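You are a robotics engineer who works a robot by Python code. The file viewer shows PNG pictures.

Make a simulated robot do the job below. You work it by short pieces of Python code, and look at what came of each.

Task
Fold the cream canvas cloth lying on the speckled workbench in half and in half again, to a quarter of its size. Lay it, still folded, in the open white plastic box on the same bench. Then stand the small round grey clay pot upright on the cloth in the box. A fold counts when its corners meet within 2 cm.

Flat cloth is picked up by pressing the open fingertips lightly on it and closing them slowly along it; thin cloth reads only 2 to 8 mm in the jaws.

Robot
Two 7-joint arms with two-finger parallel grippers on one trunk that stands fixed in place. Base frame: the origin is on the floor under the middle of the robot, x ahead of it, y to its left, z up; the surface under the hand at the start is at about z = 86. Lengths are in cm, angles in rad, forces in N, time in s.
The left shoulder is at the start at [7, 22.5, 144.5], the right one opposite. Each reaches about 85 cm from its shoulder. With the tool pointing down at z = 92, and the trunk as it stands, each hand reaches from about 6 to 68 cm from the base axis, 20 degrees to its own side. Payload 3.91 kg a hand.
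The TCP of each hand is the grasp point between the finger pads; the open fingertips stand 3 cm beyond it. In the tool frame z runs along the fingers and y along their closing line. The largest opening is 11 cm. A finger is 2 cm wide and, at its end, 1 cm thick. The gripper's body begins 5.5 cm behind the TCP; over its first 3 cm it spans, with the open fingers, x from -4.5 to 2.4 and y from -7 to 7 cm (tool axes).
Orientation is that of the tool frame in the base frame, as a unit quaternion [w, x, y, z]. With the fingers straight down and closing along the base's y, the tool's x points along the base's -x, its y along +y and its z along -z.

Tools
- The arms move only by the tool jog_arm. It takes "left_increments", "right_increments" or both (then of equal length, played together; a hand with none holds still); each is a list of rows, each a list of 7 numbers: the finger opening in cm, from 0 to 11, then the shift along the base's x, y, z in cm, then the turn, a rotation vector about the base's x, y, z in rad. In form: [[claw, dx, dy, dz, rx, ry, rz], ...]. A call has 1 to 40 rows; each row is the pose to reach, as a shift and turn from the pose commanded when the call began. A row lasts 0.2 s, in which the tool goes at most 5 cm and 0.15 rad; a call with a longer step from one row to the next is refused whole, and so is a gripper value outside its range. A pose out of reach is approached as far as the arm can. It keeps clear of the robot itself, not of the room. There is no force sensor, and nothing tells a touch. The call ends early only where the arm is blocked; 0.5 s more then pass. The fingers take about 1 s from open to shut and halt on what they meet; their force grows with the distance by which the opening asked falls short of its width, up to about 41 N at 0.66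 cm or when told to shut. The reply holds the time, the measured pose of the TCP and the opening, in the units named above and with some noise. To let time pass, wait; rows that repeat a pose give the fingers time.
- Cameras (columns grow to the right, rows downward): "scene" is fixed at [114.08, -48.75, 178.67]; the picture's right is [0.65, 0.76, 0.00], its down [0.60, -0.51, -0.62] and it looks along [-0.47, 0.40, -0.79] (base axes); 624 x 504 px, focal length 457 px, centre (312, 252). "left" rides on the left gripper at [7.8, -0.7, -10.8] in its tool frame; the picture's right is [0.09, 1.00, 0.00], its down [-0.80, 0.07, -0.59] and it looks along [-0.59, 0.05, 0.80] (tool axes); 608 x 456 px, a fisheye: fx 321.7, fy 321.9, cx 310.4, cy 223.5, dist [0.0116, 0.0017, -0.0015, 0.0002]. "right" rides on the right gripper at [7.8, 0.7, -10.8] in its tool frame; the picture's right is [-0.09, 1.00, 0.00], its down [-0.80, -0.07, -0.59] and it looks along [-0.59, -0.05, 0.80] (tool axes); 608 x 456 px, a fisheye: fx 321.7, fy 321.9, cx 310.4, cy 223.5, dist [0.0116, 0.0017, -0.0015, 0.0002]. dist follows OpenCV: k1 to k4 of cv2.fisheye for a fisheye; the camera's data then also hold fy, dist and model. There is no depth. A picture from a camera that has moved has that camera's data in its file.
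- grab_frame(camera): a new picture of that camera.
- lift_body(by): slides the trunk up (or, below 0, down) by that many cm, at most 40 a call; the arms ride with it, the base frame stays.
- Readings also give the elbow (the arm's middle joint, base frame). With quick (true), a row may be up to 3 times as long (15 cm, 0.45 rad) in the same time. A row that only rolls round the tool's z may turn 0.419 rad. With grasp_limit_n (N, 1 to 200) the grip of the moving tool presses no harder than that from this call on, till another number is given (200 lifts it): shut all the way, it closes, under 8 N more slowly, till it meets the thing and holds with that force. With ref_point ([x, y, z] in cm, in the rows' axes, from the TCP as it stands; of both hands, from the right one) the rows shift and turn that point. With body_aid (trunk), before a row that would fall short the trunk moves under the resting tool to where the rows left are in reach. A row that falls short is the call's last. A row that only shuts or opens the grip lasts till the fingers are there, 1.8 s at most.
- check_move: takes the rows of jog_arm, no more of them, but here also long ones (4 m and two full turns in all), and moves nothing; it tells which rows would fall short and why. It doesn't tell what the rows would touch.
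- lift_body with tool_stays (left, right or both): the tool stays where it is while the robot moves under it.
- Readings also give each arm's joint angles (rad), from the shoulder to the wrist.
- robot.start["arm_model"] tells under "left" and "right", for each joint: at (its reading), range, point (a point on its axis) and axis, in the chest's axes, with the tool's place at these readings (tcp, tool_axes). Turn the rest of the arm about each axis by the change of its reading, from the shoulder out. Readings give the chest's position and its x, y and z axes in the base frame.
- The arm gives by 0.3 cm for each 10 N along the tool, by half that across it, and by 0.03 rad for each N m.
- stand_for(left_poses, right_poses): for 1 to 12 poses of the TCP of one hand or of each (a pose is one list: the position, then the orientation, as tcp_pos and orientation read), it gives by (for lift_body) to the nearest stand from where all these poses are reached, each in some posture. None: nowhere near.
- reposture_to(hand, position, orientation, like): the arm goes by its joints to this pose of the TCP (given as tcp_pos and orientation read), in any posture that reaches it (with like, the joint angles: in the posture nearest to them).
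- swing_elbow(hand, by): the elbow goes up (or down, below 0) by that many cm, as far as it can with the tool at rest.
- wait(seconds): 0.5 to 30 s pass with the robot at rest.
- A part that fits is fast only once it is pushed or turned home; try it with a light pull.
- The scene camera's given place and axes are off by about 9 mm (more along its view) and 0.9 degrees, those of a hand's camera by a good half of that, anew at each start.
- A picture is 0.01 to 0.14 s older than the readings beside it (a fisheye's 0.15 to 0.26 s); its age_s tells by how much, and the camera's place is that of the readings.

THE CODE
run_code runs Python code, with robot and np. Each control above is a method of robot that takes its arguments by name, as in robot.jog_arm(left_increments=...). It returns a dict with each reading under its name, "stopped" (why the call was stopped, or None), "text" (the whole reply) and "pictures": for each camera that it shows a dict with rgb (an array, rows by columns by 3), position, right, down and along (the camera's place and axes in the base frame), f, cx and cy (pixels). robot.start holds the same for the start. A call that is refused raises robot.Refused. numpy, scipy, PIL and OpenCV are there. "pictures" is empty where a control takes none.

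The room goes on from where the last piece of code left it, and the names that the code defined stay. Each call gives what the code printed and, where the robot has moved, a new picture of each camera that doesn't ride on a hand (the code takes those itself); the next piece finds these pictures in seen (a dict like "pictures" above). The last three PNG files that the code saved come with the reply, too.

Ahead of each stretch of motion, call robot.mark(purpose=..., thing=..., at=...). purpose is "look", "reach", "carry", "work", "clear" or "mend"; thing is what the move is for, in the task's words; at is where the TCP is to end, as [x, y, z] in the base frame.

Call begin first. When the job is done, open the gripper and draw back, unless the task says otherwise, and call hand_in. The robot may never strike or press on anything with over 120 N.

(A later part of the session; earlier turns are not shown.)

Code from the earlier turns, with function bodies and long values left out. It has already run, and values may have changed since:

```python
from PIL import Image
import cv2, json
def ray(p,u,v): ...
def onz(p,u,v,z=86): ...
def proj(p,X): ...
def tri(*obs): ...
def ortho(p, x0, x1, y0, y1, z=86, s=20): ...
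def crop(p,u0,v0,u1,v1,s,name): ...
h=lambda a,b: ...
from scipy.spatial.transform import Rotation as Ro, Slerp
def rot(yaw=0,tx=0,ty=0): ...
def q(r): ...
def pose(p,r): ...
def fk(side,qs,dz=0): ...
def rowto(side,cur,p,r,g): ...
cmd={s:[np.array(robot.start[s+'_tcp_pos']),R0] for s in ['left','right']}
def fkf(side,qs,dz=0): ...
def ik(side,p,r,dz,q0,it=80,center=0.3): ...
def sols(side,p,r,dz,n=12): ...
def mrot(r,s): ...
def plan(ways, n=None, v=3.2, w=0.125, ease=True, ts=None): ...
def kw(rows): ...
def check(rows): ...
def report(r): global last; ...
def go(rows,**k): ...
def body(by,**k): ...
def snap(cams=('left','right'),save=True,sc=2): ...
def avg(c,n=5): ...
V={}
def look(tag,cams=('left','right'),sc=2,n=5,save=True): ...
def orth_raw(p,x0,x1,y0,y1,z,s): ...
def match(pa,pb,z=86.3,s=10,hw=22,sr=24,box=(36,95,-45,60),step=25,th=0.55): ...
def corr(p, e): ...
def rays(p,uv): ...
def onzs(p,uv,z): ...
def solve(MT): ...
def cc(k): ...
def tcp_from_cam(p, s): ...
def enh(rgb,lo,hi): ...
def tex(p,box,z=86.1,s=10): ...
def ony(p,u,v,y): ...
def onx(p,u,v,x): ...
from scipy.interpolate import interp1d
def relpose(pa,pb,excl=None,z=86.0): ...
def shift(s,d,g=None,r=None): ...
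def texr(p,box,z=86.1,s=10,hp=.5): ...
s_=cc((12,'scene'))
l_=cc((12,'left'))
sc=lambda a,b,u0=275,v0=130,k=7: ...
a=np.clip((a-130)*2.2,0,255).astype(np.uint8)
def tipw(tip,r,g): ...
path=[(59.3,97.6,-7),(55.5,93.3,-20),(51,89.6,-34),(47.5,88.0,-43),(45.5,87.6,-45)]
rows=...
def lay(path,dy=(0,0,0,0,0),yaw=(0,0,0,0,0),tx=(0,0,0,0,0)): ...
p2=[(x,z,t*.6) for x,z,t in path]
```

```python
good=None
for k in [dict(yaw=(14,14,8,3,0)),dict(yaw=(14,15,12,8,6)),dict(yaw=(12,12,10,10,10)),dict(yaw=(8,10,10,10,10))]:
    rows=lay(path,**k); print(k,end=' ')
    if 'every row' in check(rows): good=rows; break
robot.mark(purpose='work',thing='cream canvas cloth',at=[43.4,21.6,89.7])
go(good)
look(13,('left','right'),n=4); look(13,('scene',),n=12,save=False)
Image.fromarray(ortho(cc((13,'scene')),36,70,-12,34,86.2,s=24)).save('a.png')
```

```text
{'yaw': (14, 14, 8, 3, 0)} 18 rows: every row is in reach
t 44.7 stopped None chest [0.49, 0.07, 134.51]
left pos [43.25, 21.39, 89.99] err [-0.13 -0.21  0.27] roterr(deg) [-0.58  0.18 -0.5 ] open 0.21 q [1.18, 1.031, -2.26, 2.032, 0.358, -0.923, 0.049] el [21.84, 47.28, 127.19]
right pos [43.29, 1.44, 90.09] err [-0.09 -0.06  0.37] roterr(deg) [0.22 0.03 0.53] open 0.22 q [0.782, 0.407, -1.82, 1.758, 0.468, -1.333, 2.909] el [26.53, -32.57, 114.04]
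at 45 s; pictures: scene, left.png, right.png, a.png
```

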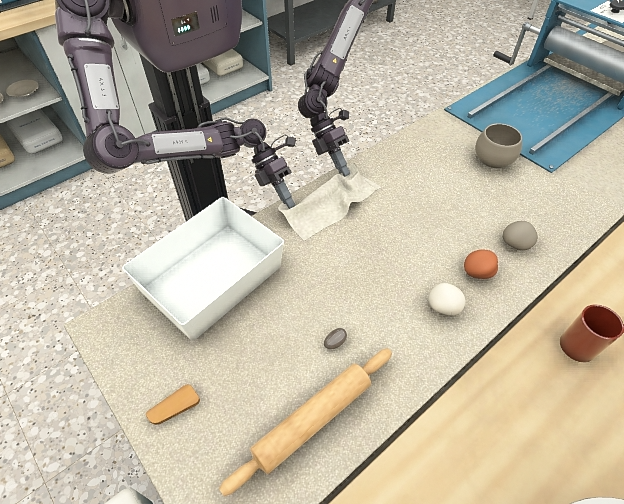

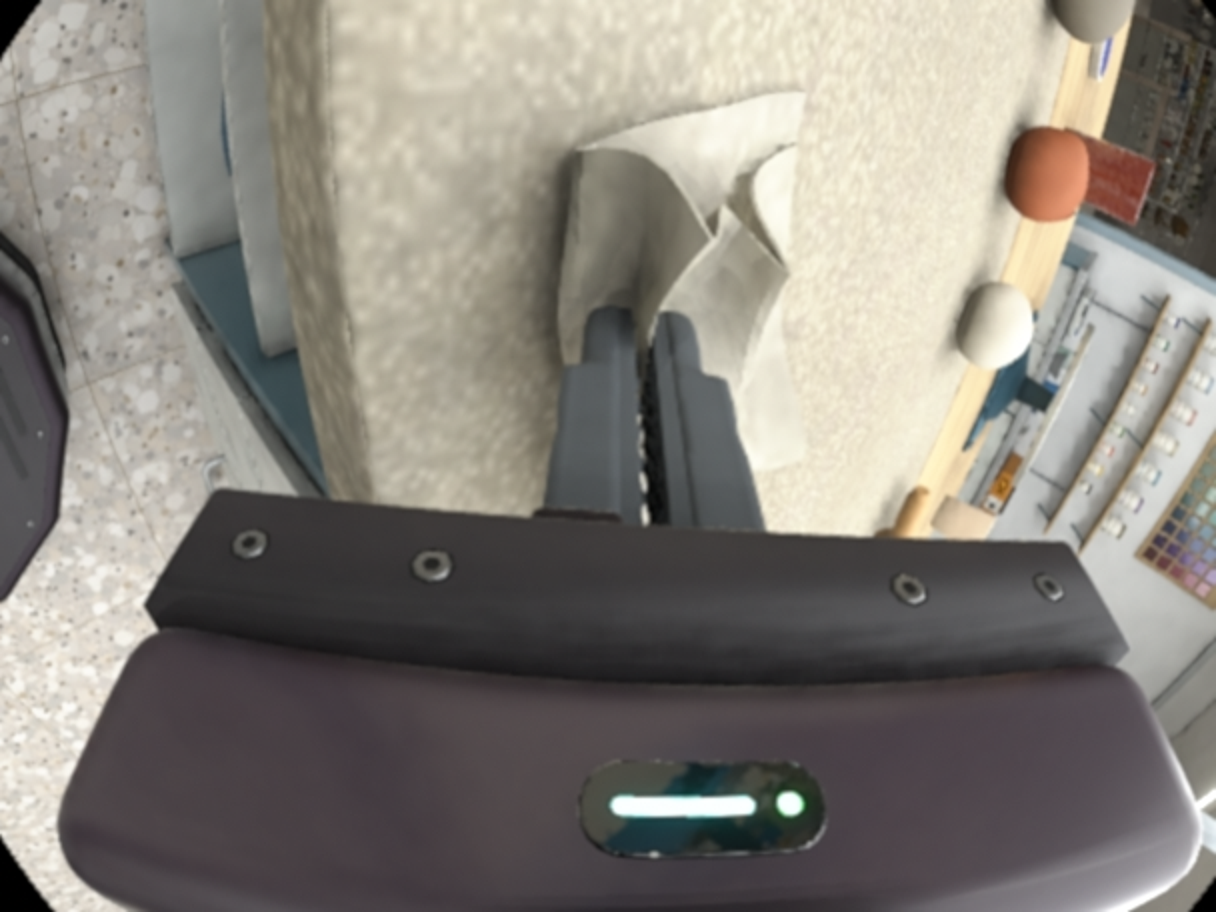

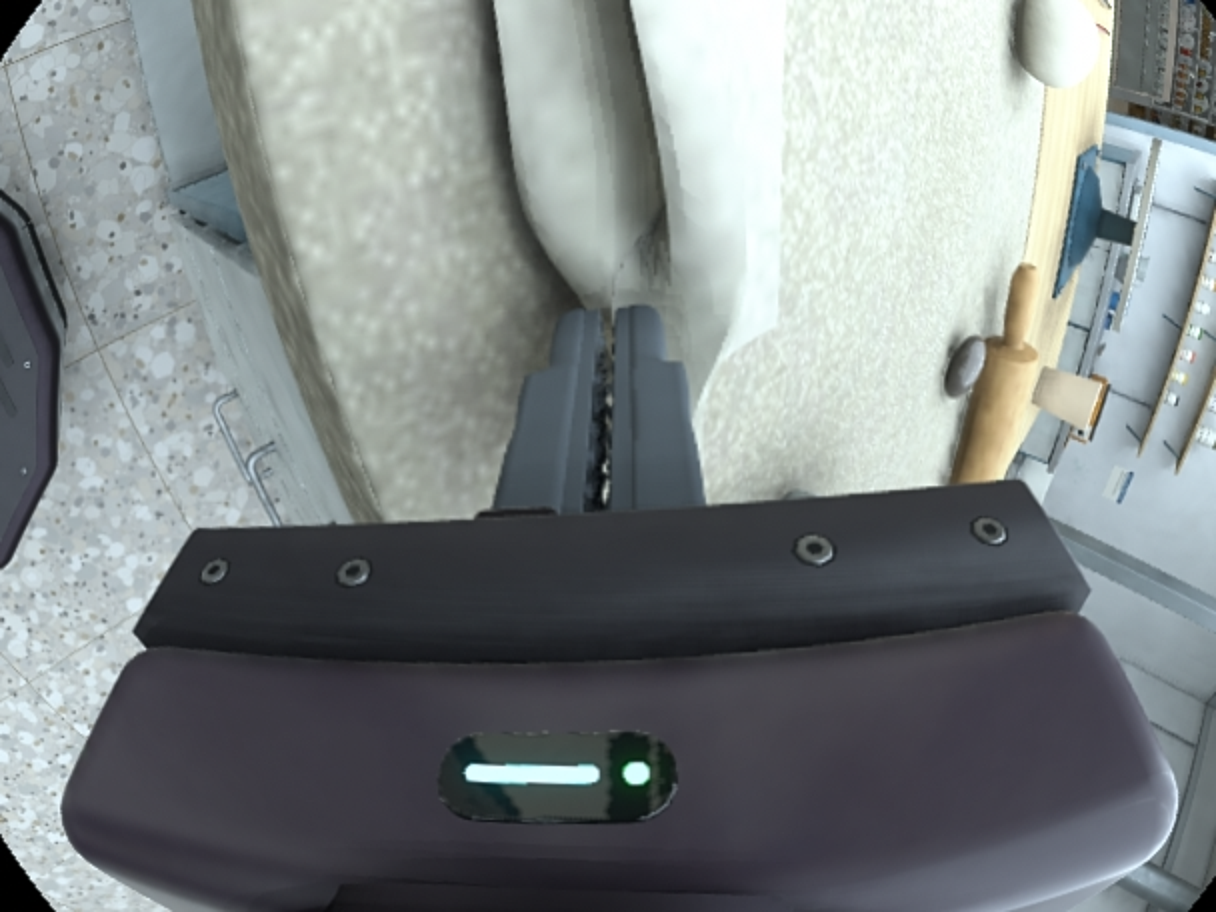

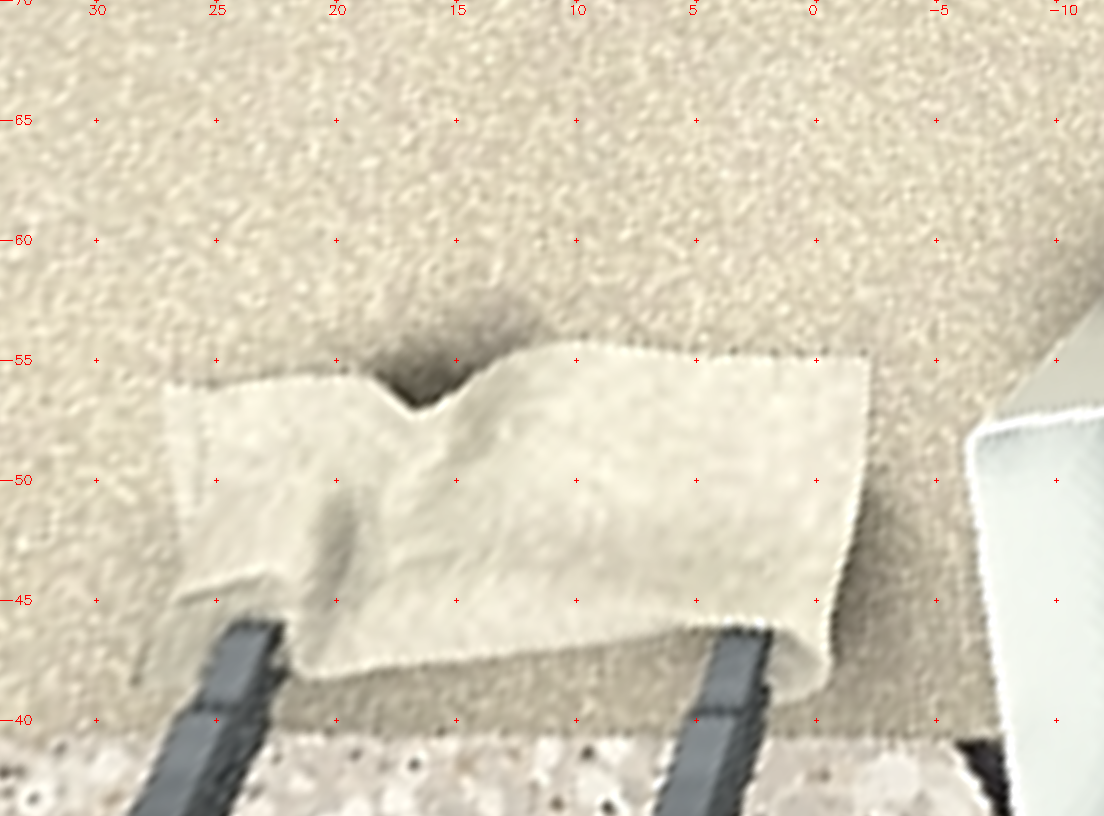

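```python
robot.mark(purpose='clear',thing='cream canvas cloth',at=[44,21.6,98])
def rel(y): return [tipw([45.4,y,87.9],rot(-90,0,-45),1.2),tipw([45.2,y,88.3],rot(-90,0,-45),2.2),tipw([42.5,y,90.5],rot(-90,0,-40),2.5),tipw([44,y,95],rot(-90,0,-20),3)]
rows=plan({'left':rel(21.6),'right':rel(1.5)},ts=[1,2,3,4],ease=False)
if 'every row' in check(rows):
    go(rows)
    look(14,('left','right'),n=4); look(14,('scene',),n=12,save=False)
    Image.fromarray(ortho(cc((14,'scene')),36,70,-12,34,86.2,s=24)).save('a.png')
```

```text
10 rows: every row is in reach
t 48.4 stopped None chest [0.52, 0.1, 134.48]
left pos [42.94, 21.67, 97.92] err [-0.03  0.07  0.1 ] roterr(deg) [-0.09  0.05  0.07] open 2.97 q [1.306, 1.061, -1.693, 2.117, -1.115, -0.586, 0.935] el [22.99, 47.65, 130.14]
right pos [42.94, 0.98, 97.86] err [-0.03 -0.52  0.04] roterr(deg) [-0.21  0.04 -0.2 ] open 3.05 q [0.279, 0.206, -0.974, 1.897, 0.426, -1.702, 2.14] el [16.06, -27.06, 106.27]
at 48 s; pictures: scene, left.png, right.png, a.png
```

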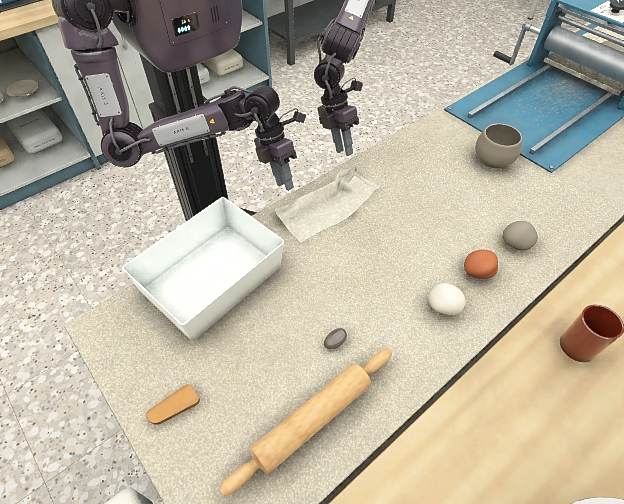

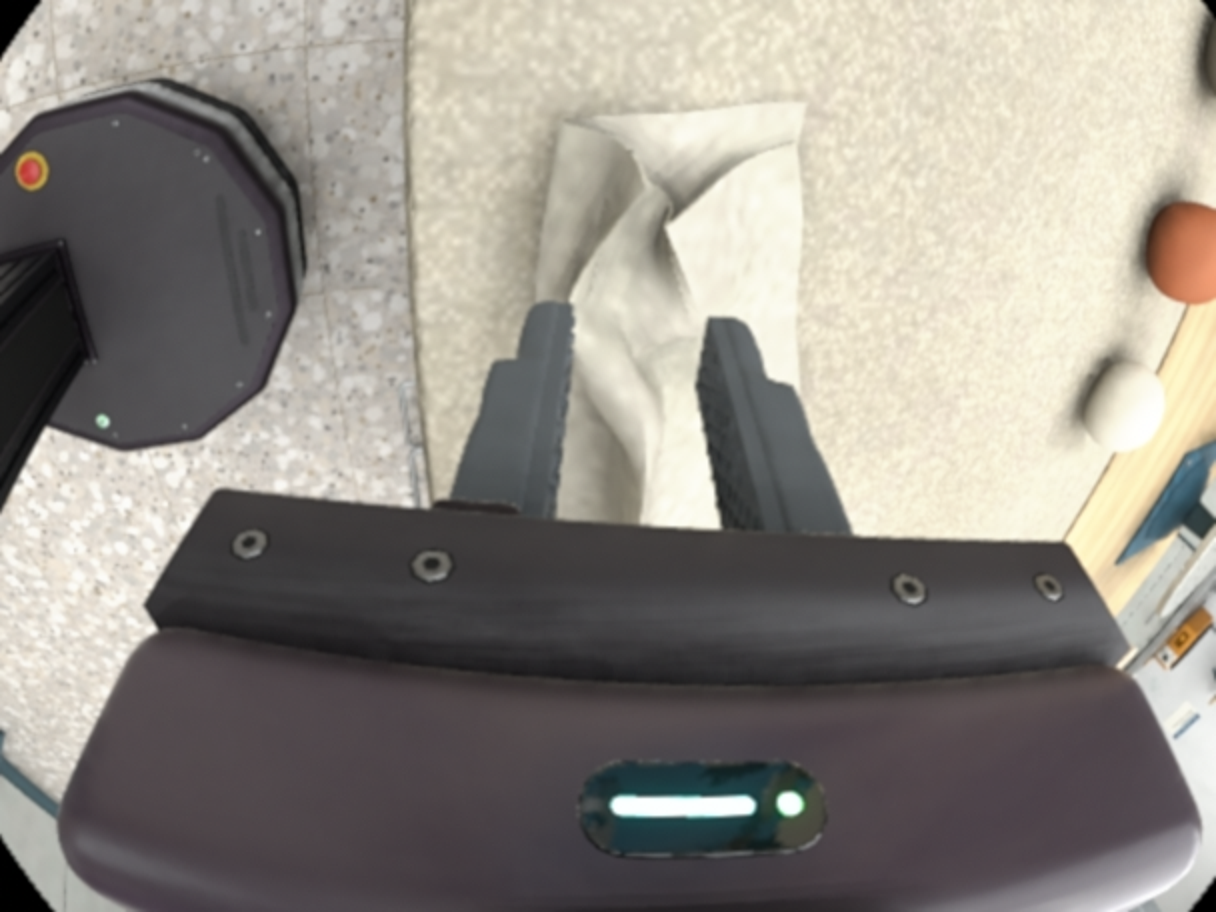

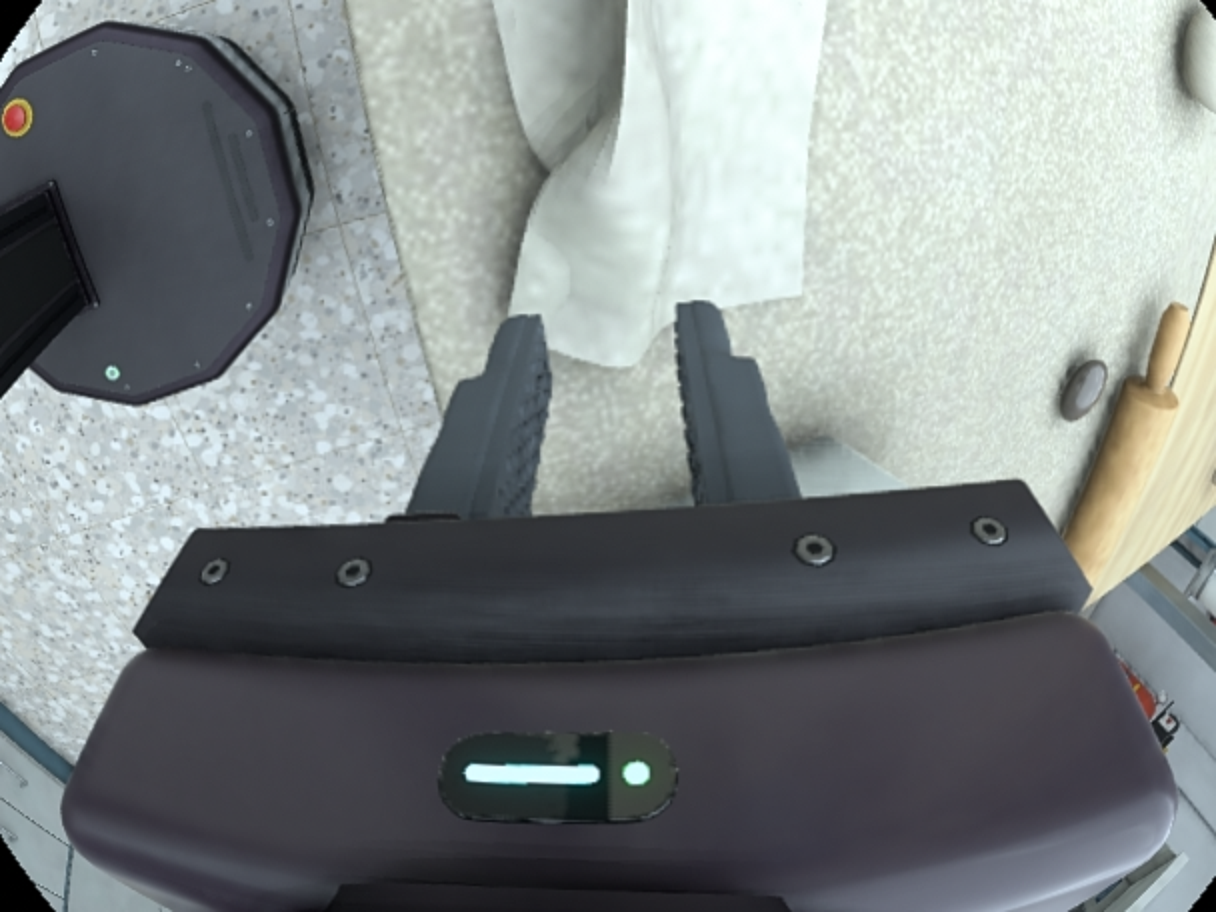

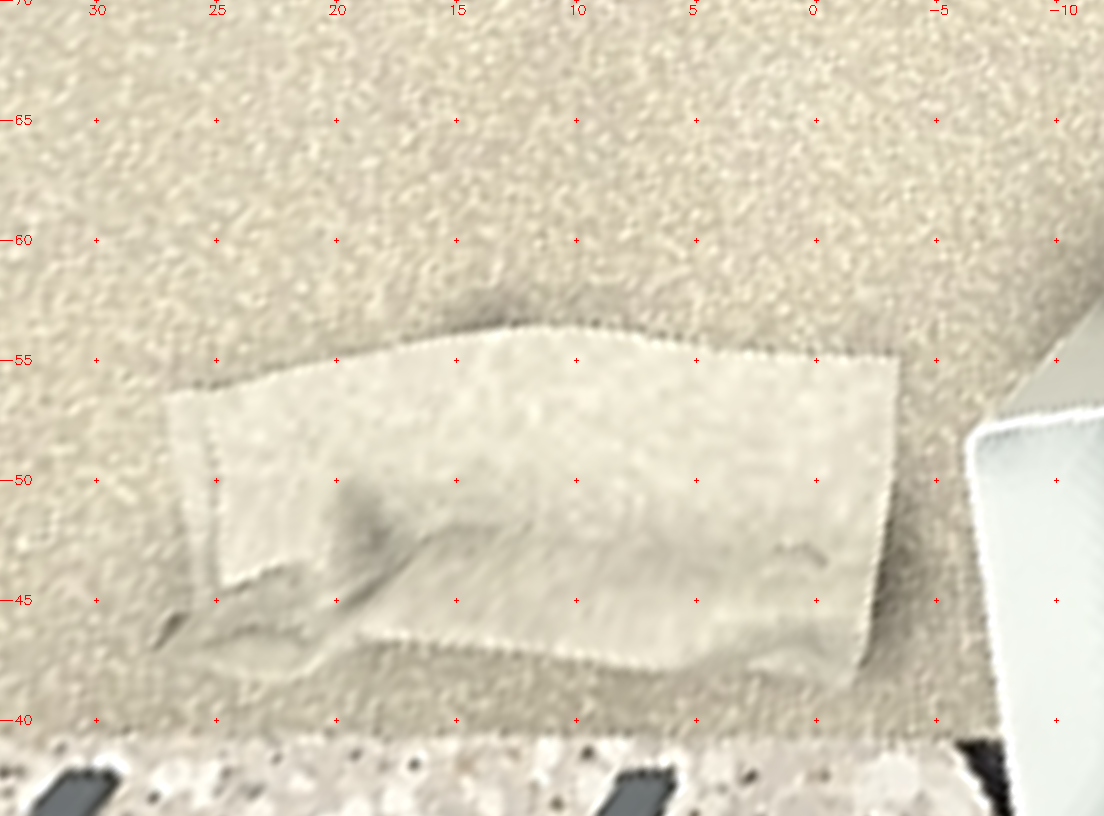

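```python
look(14,('left','right'),n=10,save=False)
l_=cc((14,'left')); r_=cc((14,'right')); s_=cc((14,'scene'))
def con(rgb,lo,k): return np.clip((rgb.astype(np.float32)-lo)*k,0,255).astype(np.uint8)
Image.fromarray(con(np.hstack([ortho(l_,38,60,8,30,86.2,s=30),ortho(r_,38,60,-8,12,86.2,s=30)]),120,1.9)).save('a.png')
Image.fromarray(cv2.resize(con(s_['rgb'][155:250,265:390],120,2),None,fx=10,fy=10,interpolation=cv2.INTER_CUBIC)).save('b.png')
Image.fromarray(cv2.resize(con(l_['rgb'][35:265,250:420],120,1.9),None,fx=5,fy=5,interpolation=cv2.INTER_CUBIC)).save('c.png')
```

```text
at 48 s; pictures: a.png, b.png, c.png
```

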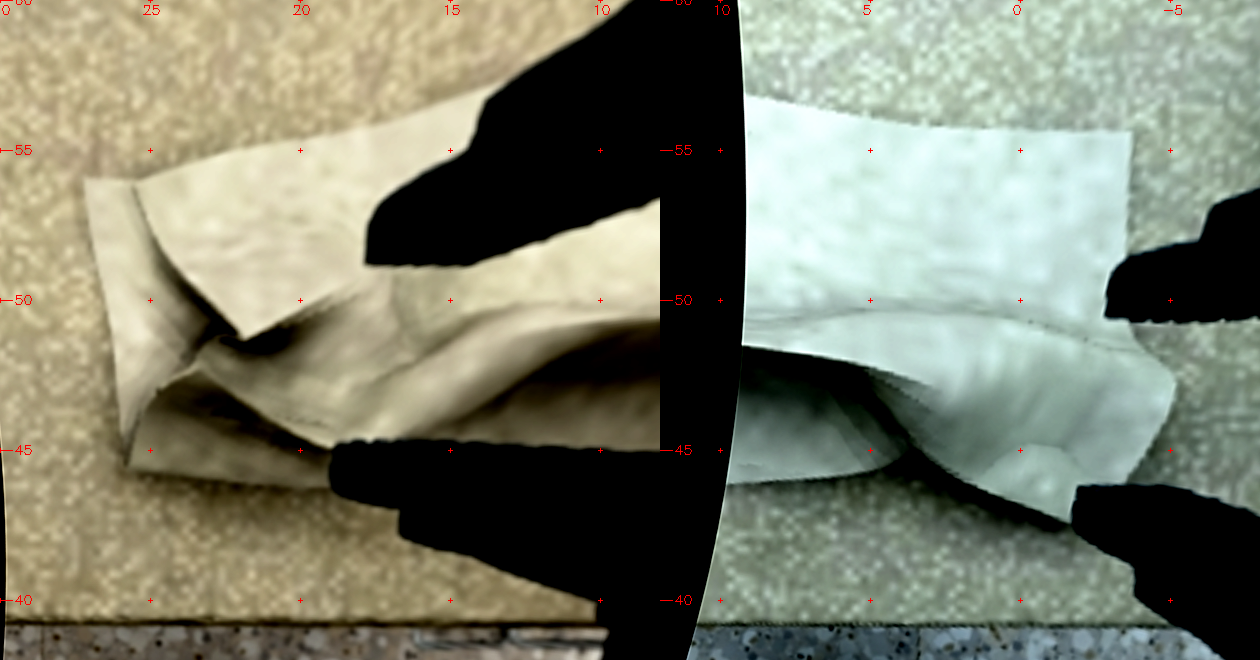

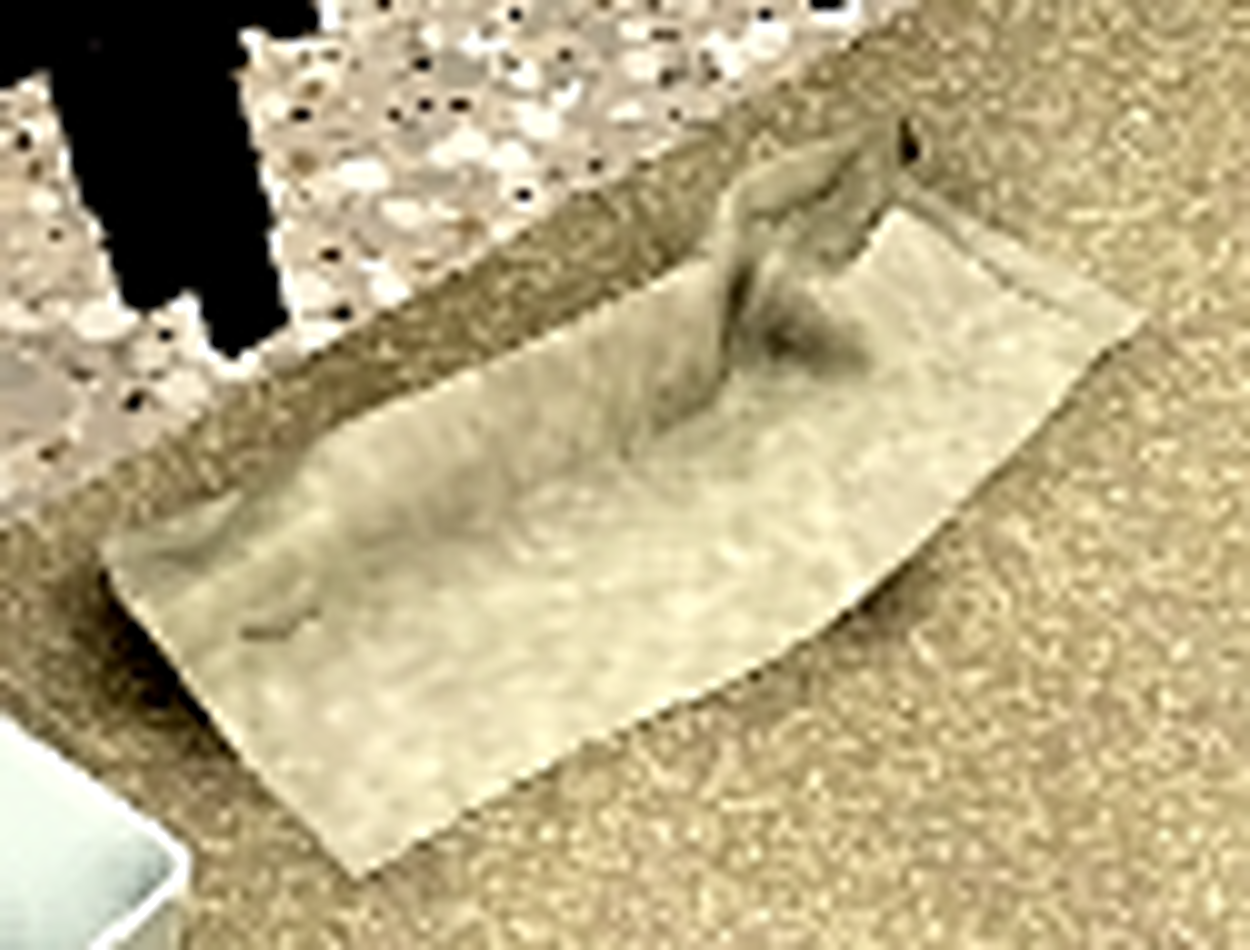

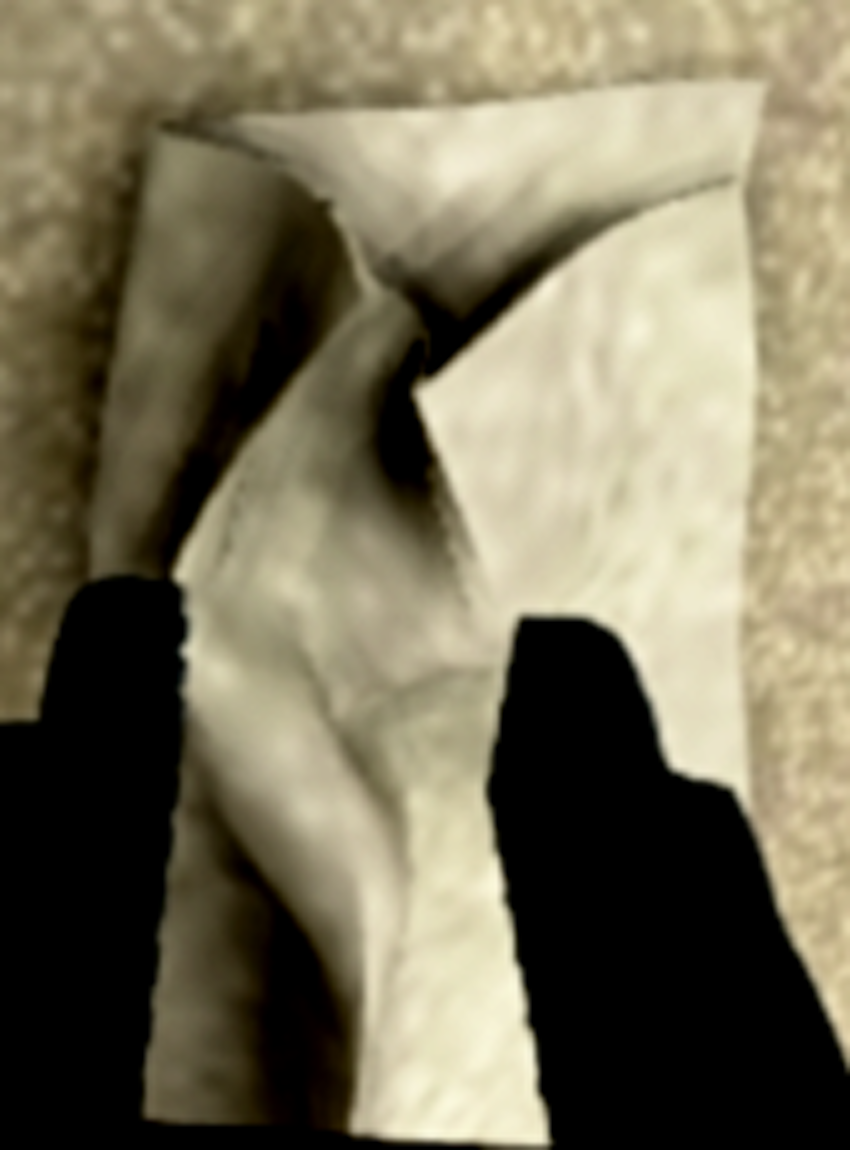

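```python
def curve(pts,n=300):
    pts=np.array(pts,float); d=np.r_[0,np.cumsum(np.linalg.norm(np.diff(pts,axis=0),axis=1))]
    return interp1d(d,pts,axis=0)(np.linspace(0,d[-1],n))
def epi(pa,ptsa,pb,ptsb):
    cb=curve(ptsb)
    for q_ in ptsa:
        res=[tri((pa,*q_),(pb,*e)) for e in cb]; er=np.array([sum(r[1]) for r in res])
        idx=[i for i in range(len(er)) if er[i]==er[max(0,i-25):i+26].min() and er[i]<.5]
        o=[];li=-99
        for i in idx:
            if i-li>25: o.append((res[i][0].round(1).tolist(),round(er[i],2))); li=i
        print(np.round(q_,1),o)
sb=lambda a,b:(265+a/10-.5,155+b/10-.5)
lc=lambda a,b:(250+a/5-.5,35+b/5-.5)
print('right edge'); epi(r_,[h(*q_) for q_ in [(802,295),(720,302),(665,325),(650,350),(635,367),(600,364),(550,350)]],s_,[sb(*q_) for q_ in [(360,880),(200,690),(105,565),(100,545)]])
print('right rear'); epi(r_,[h(*q_) for q_ in [(510,312),(520,260),(535,205),(550,175),(590,130),(615,110),(624,60),(627,10)]],s_,[sb(*q_) for q_ in [(100,545),(180,505),(240,490),(320,440),(500,355),(700,260)]])
print('left ridge'); epi(l_,[lc(*q_) for q_ in [(330,205),(365,290),(300,370),(230,470),(178,575),(190,720),(260,860),(340,950),(360,1020)]],s_,[sb(*q_) for q_ in [(905,120),(850,130),(760,165),(725,195),(705,255),(500,355)]])
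print(tri((l_,*lc(417,387)),(s_,*sb(895,208))),tri((l_,*lc(742,180)),(s_,*sb(1090,335))),tri((l_,*lc(765,82)),(s_,*sb(1150,315))))
Image.fromarray(cv2.resize(con(r_['rgb'][0:200,235:425],140,2.2),None,fx=5,fy=5,interpolation=cv2.INTER_CUBIC)).save('c.png')
```

```text
right edge
[400.8 147.2] [([55.4, -3.6, 86.6], np.float64(0.0))]
[359.8 150.8] [([51.3, -3.1, 86.5], np.float64(0.0))]
[332.2 162.2] [([48.5, -3.1, 87.3], np.float64(0.0))]
[324.8 174.8] [([47.4, -3.4, 88.5], np.float64(0.0))]
[317.2 183.2] [([46.5, -3.5, 89.2], np.float64(0.0))]
[299.8 181.8] [([45.2, -3.2, 88.9], np.float64(0.0))]
[274.8 174.8] [([43.7, -2.6, 88.0], np.float64(0.0))]
right rear
[254.8 155.8] [([42.5, -0.9, 87.5], np.float64(0.0))]
[259.8 129.8] [([43.2, 1.0, 87.9], np.float64(0.02))]
[267.2 102.2] [([43.9, 2.9, 88.4], np.float64(0.02))]
[274.8  87.2] [([44.4, 4.0, 89.1], np.float64(0.0))]
[294.8  64.8] [([45.5, 5.3, 90.2], np.float64(0.02))]
[307.2  54.8] [([46.1, 5.9, 90.8], np.float64(0.02))]
[311.8  29.8] [([46.5, 7.4, 91.1], np.float64(0.02))]
[313.2   4.8] [([46.7, 8.8, 91.1], np.float64(0.02))]
left ridge
[315.5  75.5] []
[322.5  92.5] [([46.0, 24.4, 90.0], np.float64(0.12))]
[309.5 108.5] [([45.4, 23.4, 89.9], np.float64(0.02))]
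[295.5 128.5] [([44.7, 22.0, 89.6], np.float64(0.02))]
[285.1 149.5] [([44.2, 20.5, 89.3], np.float64(0.0))]
[287.5 178.5] [([44.9, 17.5, 88.0], np.float64(0.02))]
[301.5 206.5] [([45.7, 15.7, 89.2], np.float64(0.02))]
[317.5 224.5] [([46.6, 14.7, 90.4], np.float64(0.0))]
[321.5 238.5] [([46.9, 13.7, 90.9], np.float64(0.02))]
(array([47.5 , 22.72, 88.7 ]), [0.05, 0.05]) (array([53.42, 25.38, 86.56]), [0.35, 0.35]) (array([53.77, 27.15, 86.44]), [0.12, 0.12])
at 48 s; pictures: c.png
```

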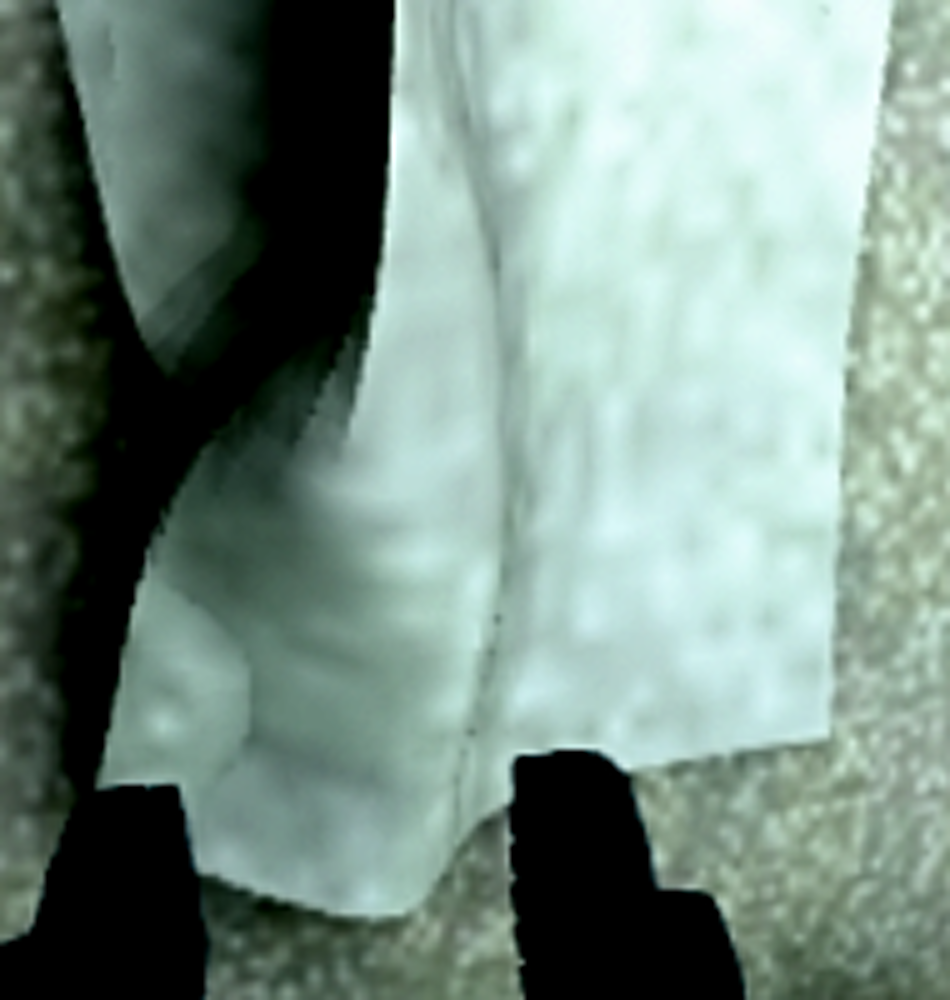

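```python
def lowtip(x,y,z,t,g,yaw=-90):
    # pose from the inner edge of the lower fingertip, tool leaning t degrees toward the robot
    r=rot(yaw,0,-t); n=np.array([np.cos(np.radians(t)),0,np.sin(np.radians(t))])
    return tipw(np.array([x,y,z])+n*g/2,r,g)
RLg=Ro.from_euler('z',-15,degrees=True)*rot(-90,0,-27)
for t in [70,62,55]:
    rows=plan({'left':[tipw([43.6,22.3,93.5],RLg,2.4),tipw([44.0,22.6,92],RLg,2.4)],
           'right':[lowtip(40.3,0,90.5,t-10,2.6),lowtip(40.6,-0.3,87.1,t,2.6)]})
    print(t,end=' '); check(rows)
print(cmd['right'][0],last['right_tcp_pos'])
```

```text
70 9 rows: right hand would fall short: row 7, 8, 9 (row 7: joint 3, 7 at its end (1 is at the shoulder); short by 1.5 cm and 0.122 rad; another posture of the arm reaches the last pose; with body_aid the robot looks for a place from which the rows are in reach)
62 8 rows: right hand would fall short: row 7, 8 (row 7: joint 3, 7 at its end (1 is at the shoulder); short by 1.4 cm and 0.052 rad; another posture of the arm reaches the last pose; with body_aid the robot looks for a place from which the rows are in reach)
55 7 rows: every row is in reach
[42.97  1.5  97.82] [42.94, 0.98, 97.86]
at 48 s; pictures: scene
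```

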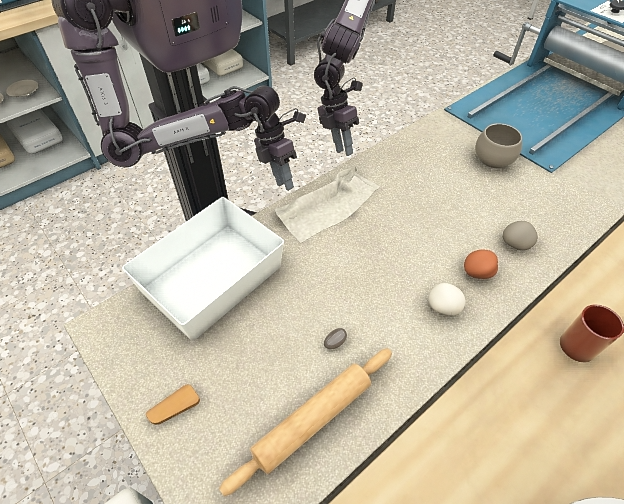

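```python
def lowtip(x,y,z,t,g,hd=0,roll=0):
    Z=Ro.from_euler('z',hd,degrees=True)
    r=Z*rot(-90+roll,0,-t); n=Z.apply([np.cos(np.radians(t)),0,np.sin(np.radians(t))])
    return tipw(np.array([x,y,z])+n*g/2,r,g)
for t,hd in [(65,10),(65,20),(60,10),(55,0),(55,10)]:
    wl=[lowtip(40.3,0,90.5,t-10,2.6,hd),lowtip(40.6,-0.3,87.1,t,2.6,hd),lowtip(43.7,-0.3,86.9,t,2.4,hd),lowtip(48,-0.5,95,30,0,hd/2),lowtip(54,-1,101.5,10,0,0)]
    rr=[rowto('right',cmd['right'],*w_) for w_ in wl]
    print(t,hd,robot.check_move(right_increments=[[float(x) for x in a] for a in rr])['text'])
```

```text
65 10 every row is in reach
65 20 every row is in reach
60 10 every row is in reach
55 0 every row is in reach
55 10 every row is in reach
at 48 s; pictures: scene
```

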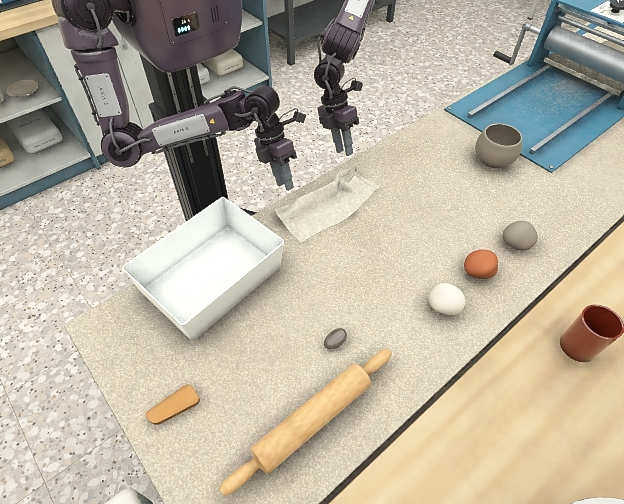

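```python
robot.mark(purpose='mend',thing='cream canvas cloth',at=[41.5,-0.6,89.3])
rows=plan({'left':[tipw([43.7,22.3,93.7],RLg,2.4),tipw([44.1,22.7,91.8],RLg,2.4)],
           'right':[lowtip(40.2,-0.3,90.3,52,2.6,8),lowtip(40.6,-0.7,86.95,62,2.6,10)]})
if 'every row' in check(rows):
    go(rows)
    look(15,('left','right'),n=6); look(15,('scene',),n=10,save=False)
    Image.fromarray(cv2.resize(con(V[15,'scene']['rgb'][150:250,255:390],60,1.3),None,fx=9,fy=9,interpolation=cv2.INTER_CUBIC)).save('b.png')
```

```text
9 rows: every row is in reach
t 52.9 stopped None chest [0.28, 0.06, 134.49]
left pos [42.55, 23.12, 94.73] err [-0.23  0.07  0.26] roterr(deg) [-0.22  0.13 -0.02] open 2.48 q [1.182, 1.237, -1.773, 2.122, -0.642, -0.593, 0.309] el [17.75, 50.43, 129.87]
right pos [38.5, -1.54, 89.57] err [-0.09 -0.49  0.06] roterr(deg) [-0.2   0.33 -0.26] open 2.63 q [-0.204, 0.344, -1.07, 1.808, 0.881, -0.377, 1.695] el [2.17, -30.88, 106.05]
at 53 s; pictures: scene, left.png, right.png, b.png
```

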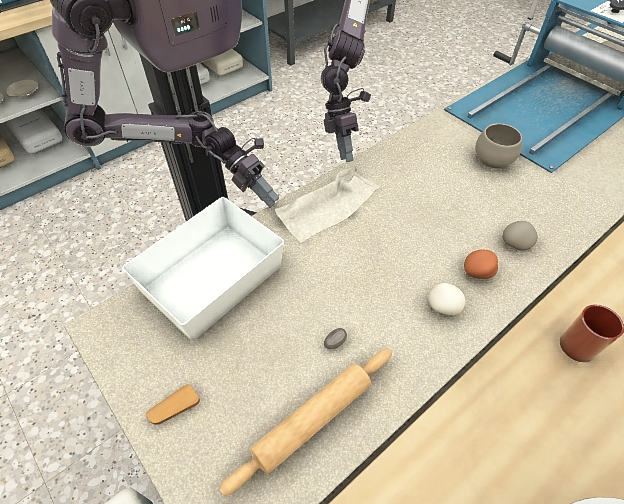

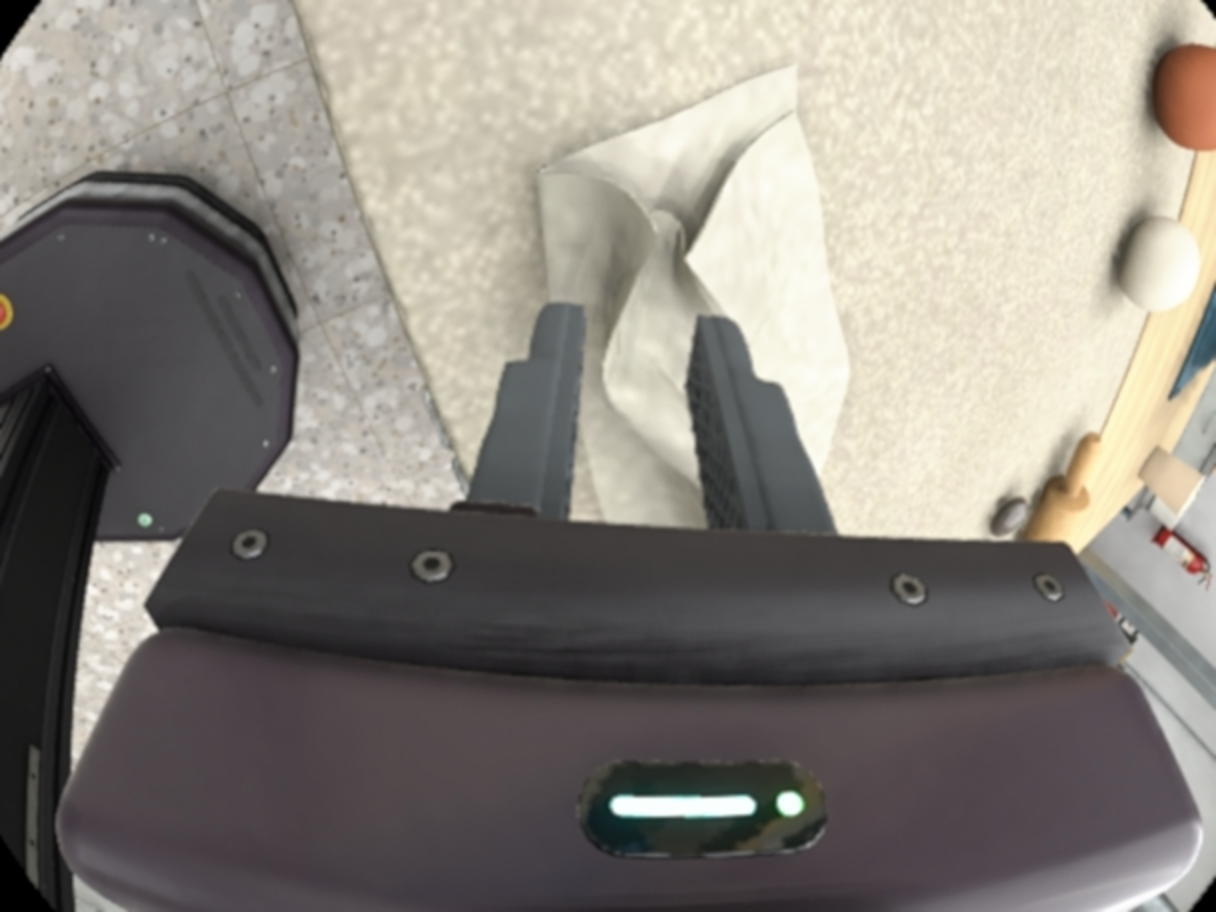

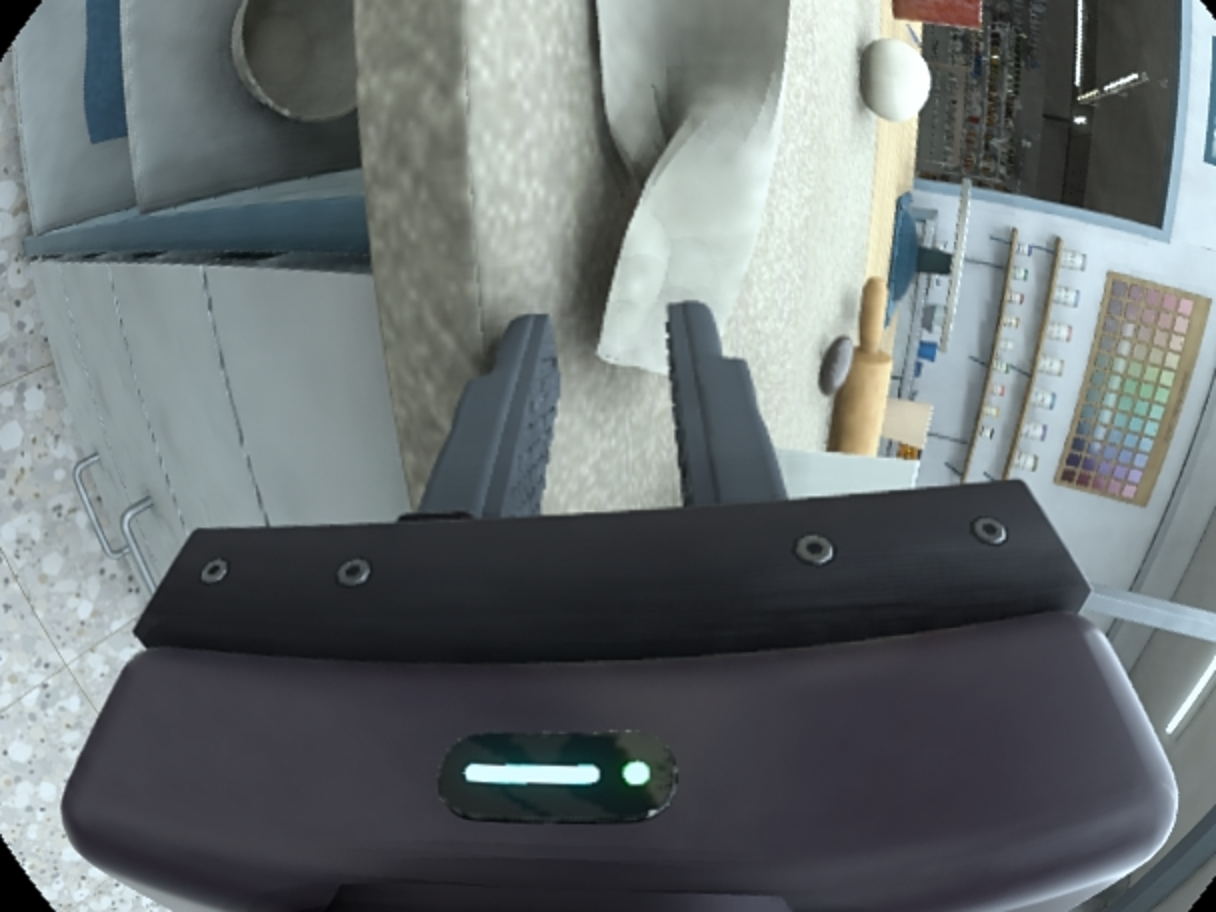

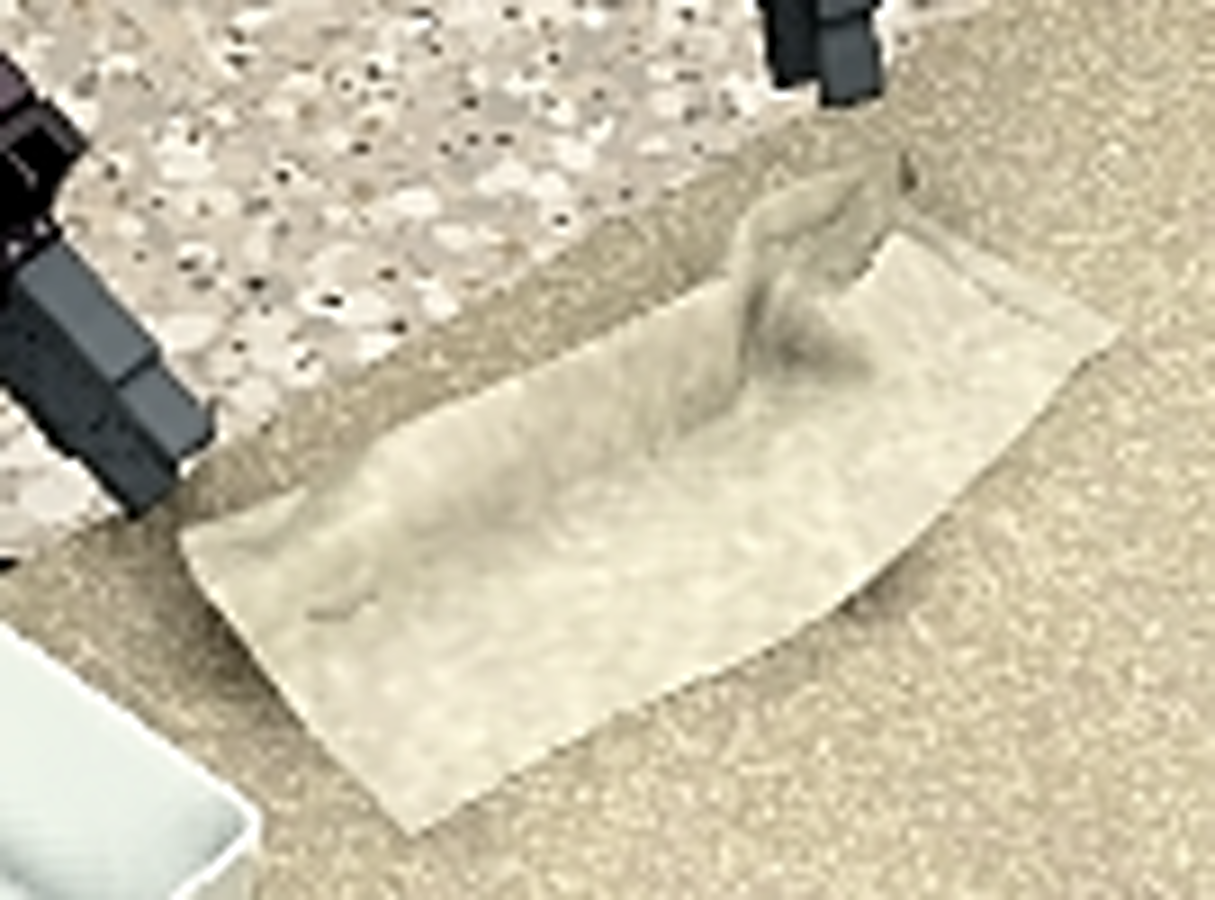

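```python
l5=cc((15,'left')); r5=cc((15,'right')); s5=cc((15,'scene'))
s9=lambda a,b:(255+a/9-.5,150+b/9-.5)
print('R tip',tri((r5,*h(597,353)),(s5,*s9(182,535))))
print('R rear');epi(r5,[h(*q_) for q_ in [(603,320),(612,275),(625,235),(640,195),(660,160)]],s5,[s9(*q_) for q_ in [(182,533),(250,503),(305,488),(385,437)]])
print('L fin');epi(l5,[h(*q_) for q_ in [(640,207),(652,220),(652,245),(635,280),(615,325),(603,370),(612,410)]],s5,[s9(*q_) for q_ in [(905,155),(850,165),(775,195),(742,220),(728,280)]])
print('L fin/L14');epi(l5,[h(*q_) for q_ in [(652,245),(635,280),(615,325),(603,370)]],l_,[lc(*q_) for q_ in [(330,205),(365,290),(300,370),(230,470),(178,575)]])
print('Zcrest',tri((l5,*h(686,260)),(l_,*lc(417,387)),(s5,*s9(893,232))))
def tips(s,r=None):
    r=r or last; R_=mrot(r,s); p=np.array(r[s+'_tcp_pos']); g=r[s+'_opening']
    return [p+R_.apply([0,sg*g/2,3]) for sg in(-1,1)]
print(tips('left'),tips('right'))
```

```text
R tip (array([42.24, -1.87, 87.27]), [0.04, 0.04])
R rear
[301.2 159.8] [([42.4, -1.0, 87.4], np.float64(0.0))]
[305.8 137.2] [([42.7, 0.2, 87.5], np.float64(0.0))]
[312.2 117.2] [([43.1, 1.2, 87.7], np.float64(0.0))]
[319.8  97.2] [([43.6, 2.3, 87.9], np.float64(0.0))]
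[329.8  79.8] [([43.9, 3.2, 88.3], np.float64(0.0))]
L fin
[319.8 103.2] [([45.6, 24.9, 89.4], np.float64(0.16))]
[325.8 109.8] [([45.8, 24.6, 89.7], np.float64(0.04))]
[325.8 122.2] [([45.7, 24.0, 89.8], np.float64(0.0))]
[317.2 139.8] [([45.1, 23.0, 89.7], np.float64(0.0))]
[307.2 162.2] [([44.4, 21.6, 89.3], np.float64(0.0))]
[301.2 184.8] [([44.0, 20.0, 88.9], np.float64(0.0)), ([44.5, 18.5, 87.0], np.float64(0.22))]
[305.8 204.8] []
L fin/L14
[325.8 122.2] [([43.7, 26.3, 94.1], np.float64(0.28)), ([46.0, 23.6, 89.2], np.float64(0.0))]
[317.2 139.8] [([45.5, 22.5, 88.9], np.float64(0.0))]
[307.2 162.2] [([45.0, 20.6, 87.8], np.float64(0.0))]
[301.2 184.8] [([43.8, 20.8, 90.0], np.float64(0.38))]
Zcrest (array([47.4 , 22.63, 88.72]), [0.19, 0.18, 0.02])
[array([42.79, 23.04, 91.49]), array([44.93, 22.47, 92.62])] [array([40.49, -1.21, 86.99]), array([41.72, -0.99, 89.3 ])]
at 53 s; pictures: none, as the robot has not moved
```

```python
dl=np.array([1.78,-0.25,-3.7]); dr=np.array([3.2,0.7,-0.08]); nr=cmd['right'][1].apply([0,1,0]); nr*=np.sign(nr[2])
dr2=dr-0.15*nr; dr3=dr-0.85*nr
rows=plan({'left':[shift('left',dl,2.3),shift('left',dl,2.3),shift('left',dl,0)],'right':[shift('right',dr2,2.3),shift('right',dr2-0.1*nr,1.9),shift('right',dr3,0)]},ts=[5,1,3],ease=False)
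print(rows['right'][:,:4])
if 'every row' in check(rows):
    go(rows)
    look(16,('left','right'),n=4); look(16,('scene',),n=10,save=False)
    Image.fromarray(cv2.resize(con(V[16,'scene']['rgb'][150:250,255:390],60,1.3),None,fx=9,fy=9,interpolation=cv2.INTER_CUBIC)).save('b.png')
```

```text
[[ 2.59  1.08  0.24 -0.01]
 [ 2.55  1.96  0.43 -0.05]
 [ 2.5   2.6   0.57 -0.09]
 [ 2.41  2.99  0.66 -0.15]
 [ 2.3   3.13  0.69 -0.21]
 [ 1.9   3.08  0.68 -0.3 ]
 [ 1.38  3.01  0.67 -0.43]
 [ 0.75  2.92  0.65 -0.61]
 [ 0.    2.81  0.63 -0.83]]
9 rows: every row is in reach
t 55.1 stopped None chest [0.3, 0.06, 134.49]
left pos [44.51, 22.78, 90.92] err [-0.05 -0.02  0.15] roterr(deg) [-0.17  0.06  0.09] open 0.32 q [1.124, 1.141, -1.789, 1.983, -0.548, -0.581, 0.25] el [19.6, 48.89, 128.18]
right pos [41.42, -0.82, 88.82] err [ 0.02 -0.4   0.14] roterr(deg) [-0.15  0.34 -0.04] open 0.01 q [-0.152, 0.298, -1.031, 1.728, 0.813, -0.389, 1.731] el [3.7, -29.46, 105.48]
at 55 s; pictures: scene, left.png, right.png, b.png
```

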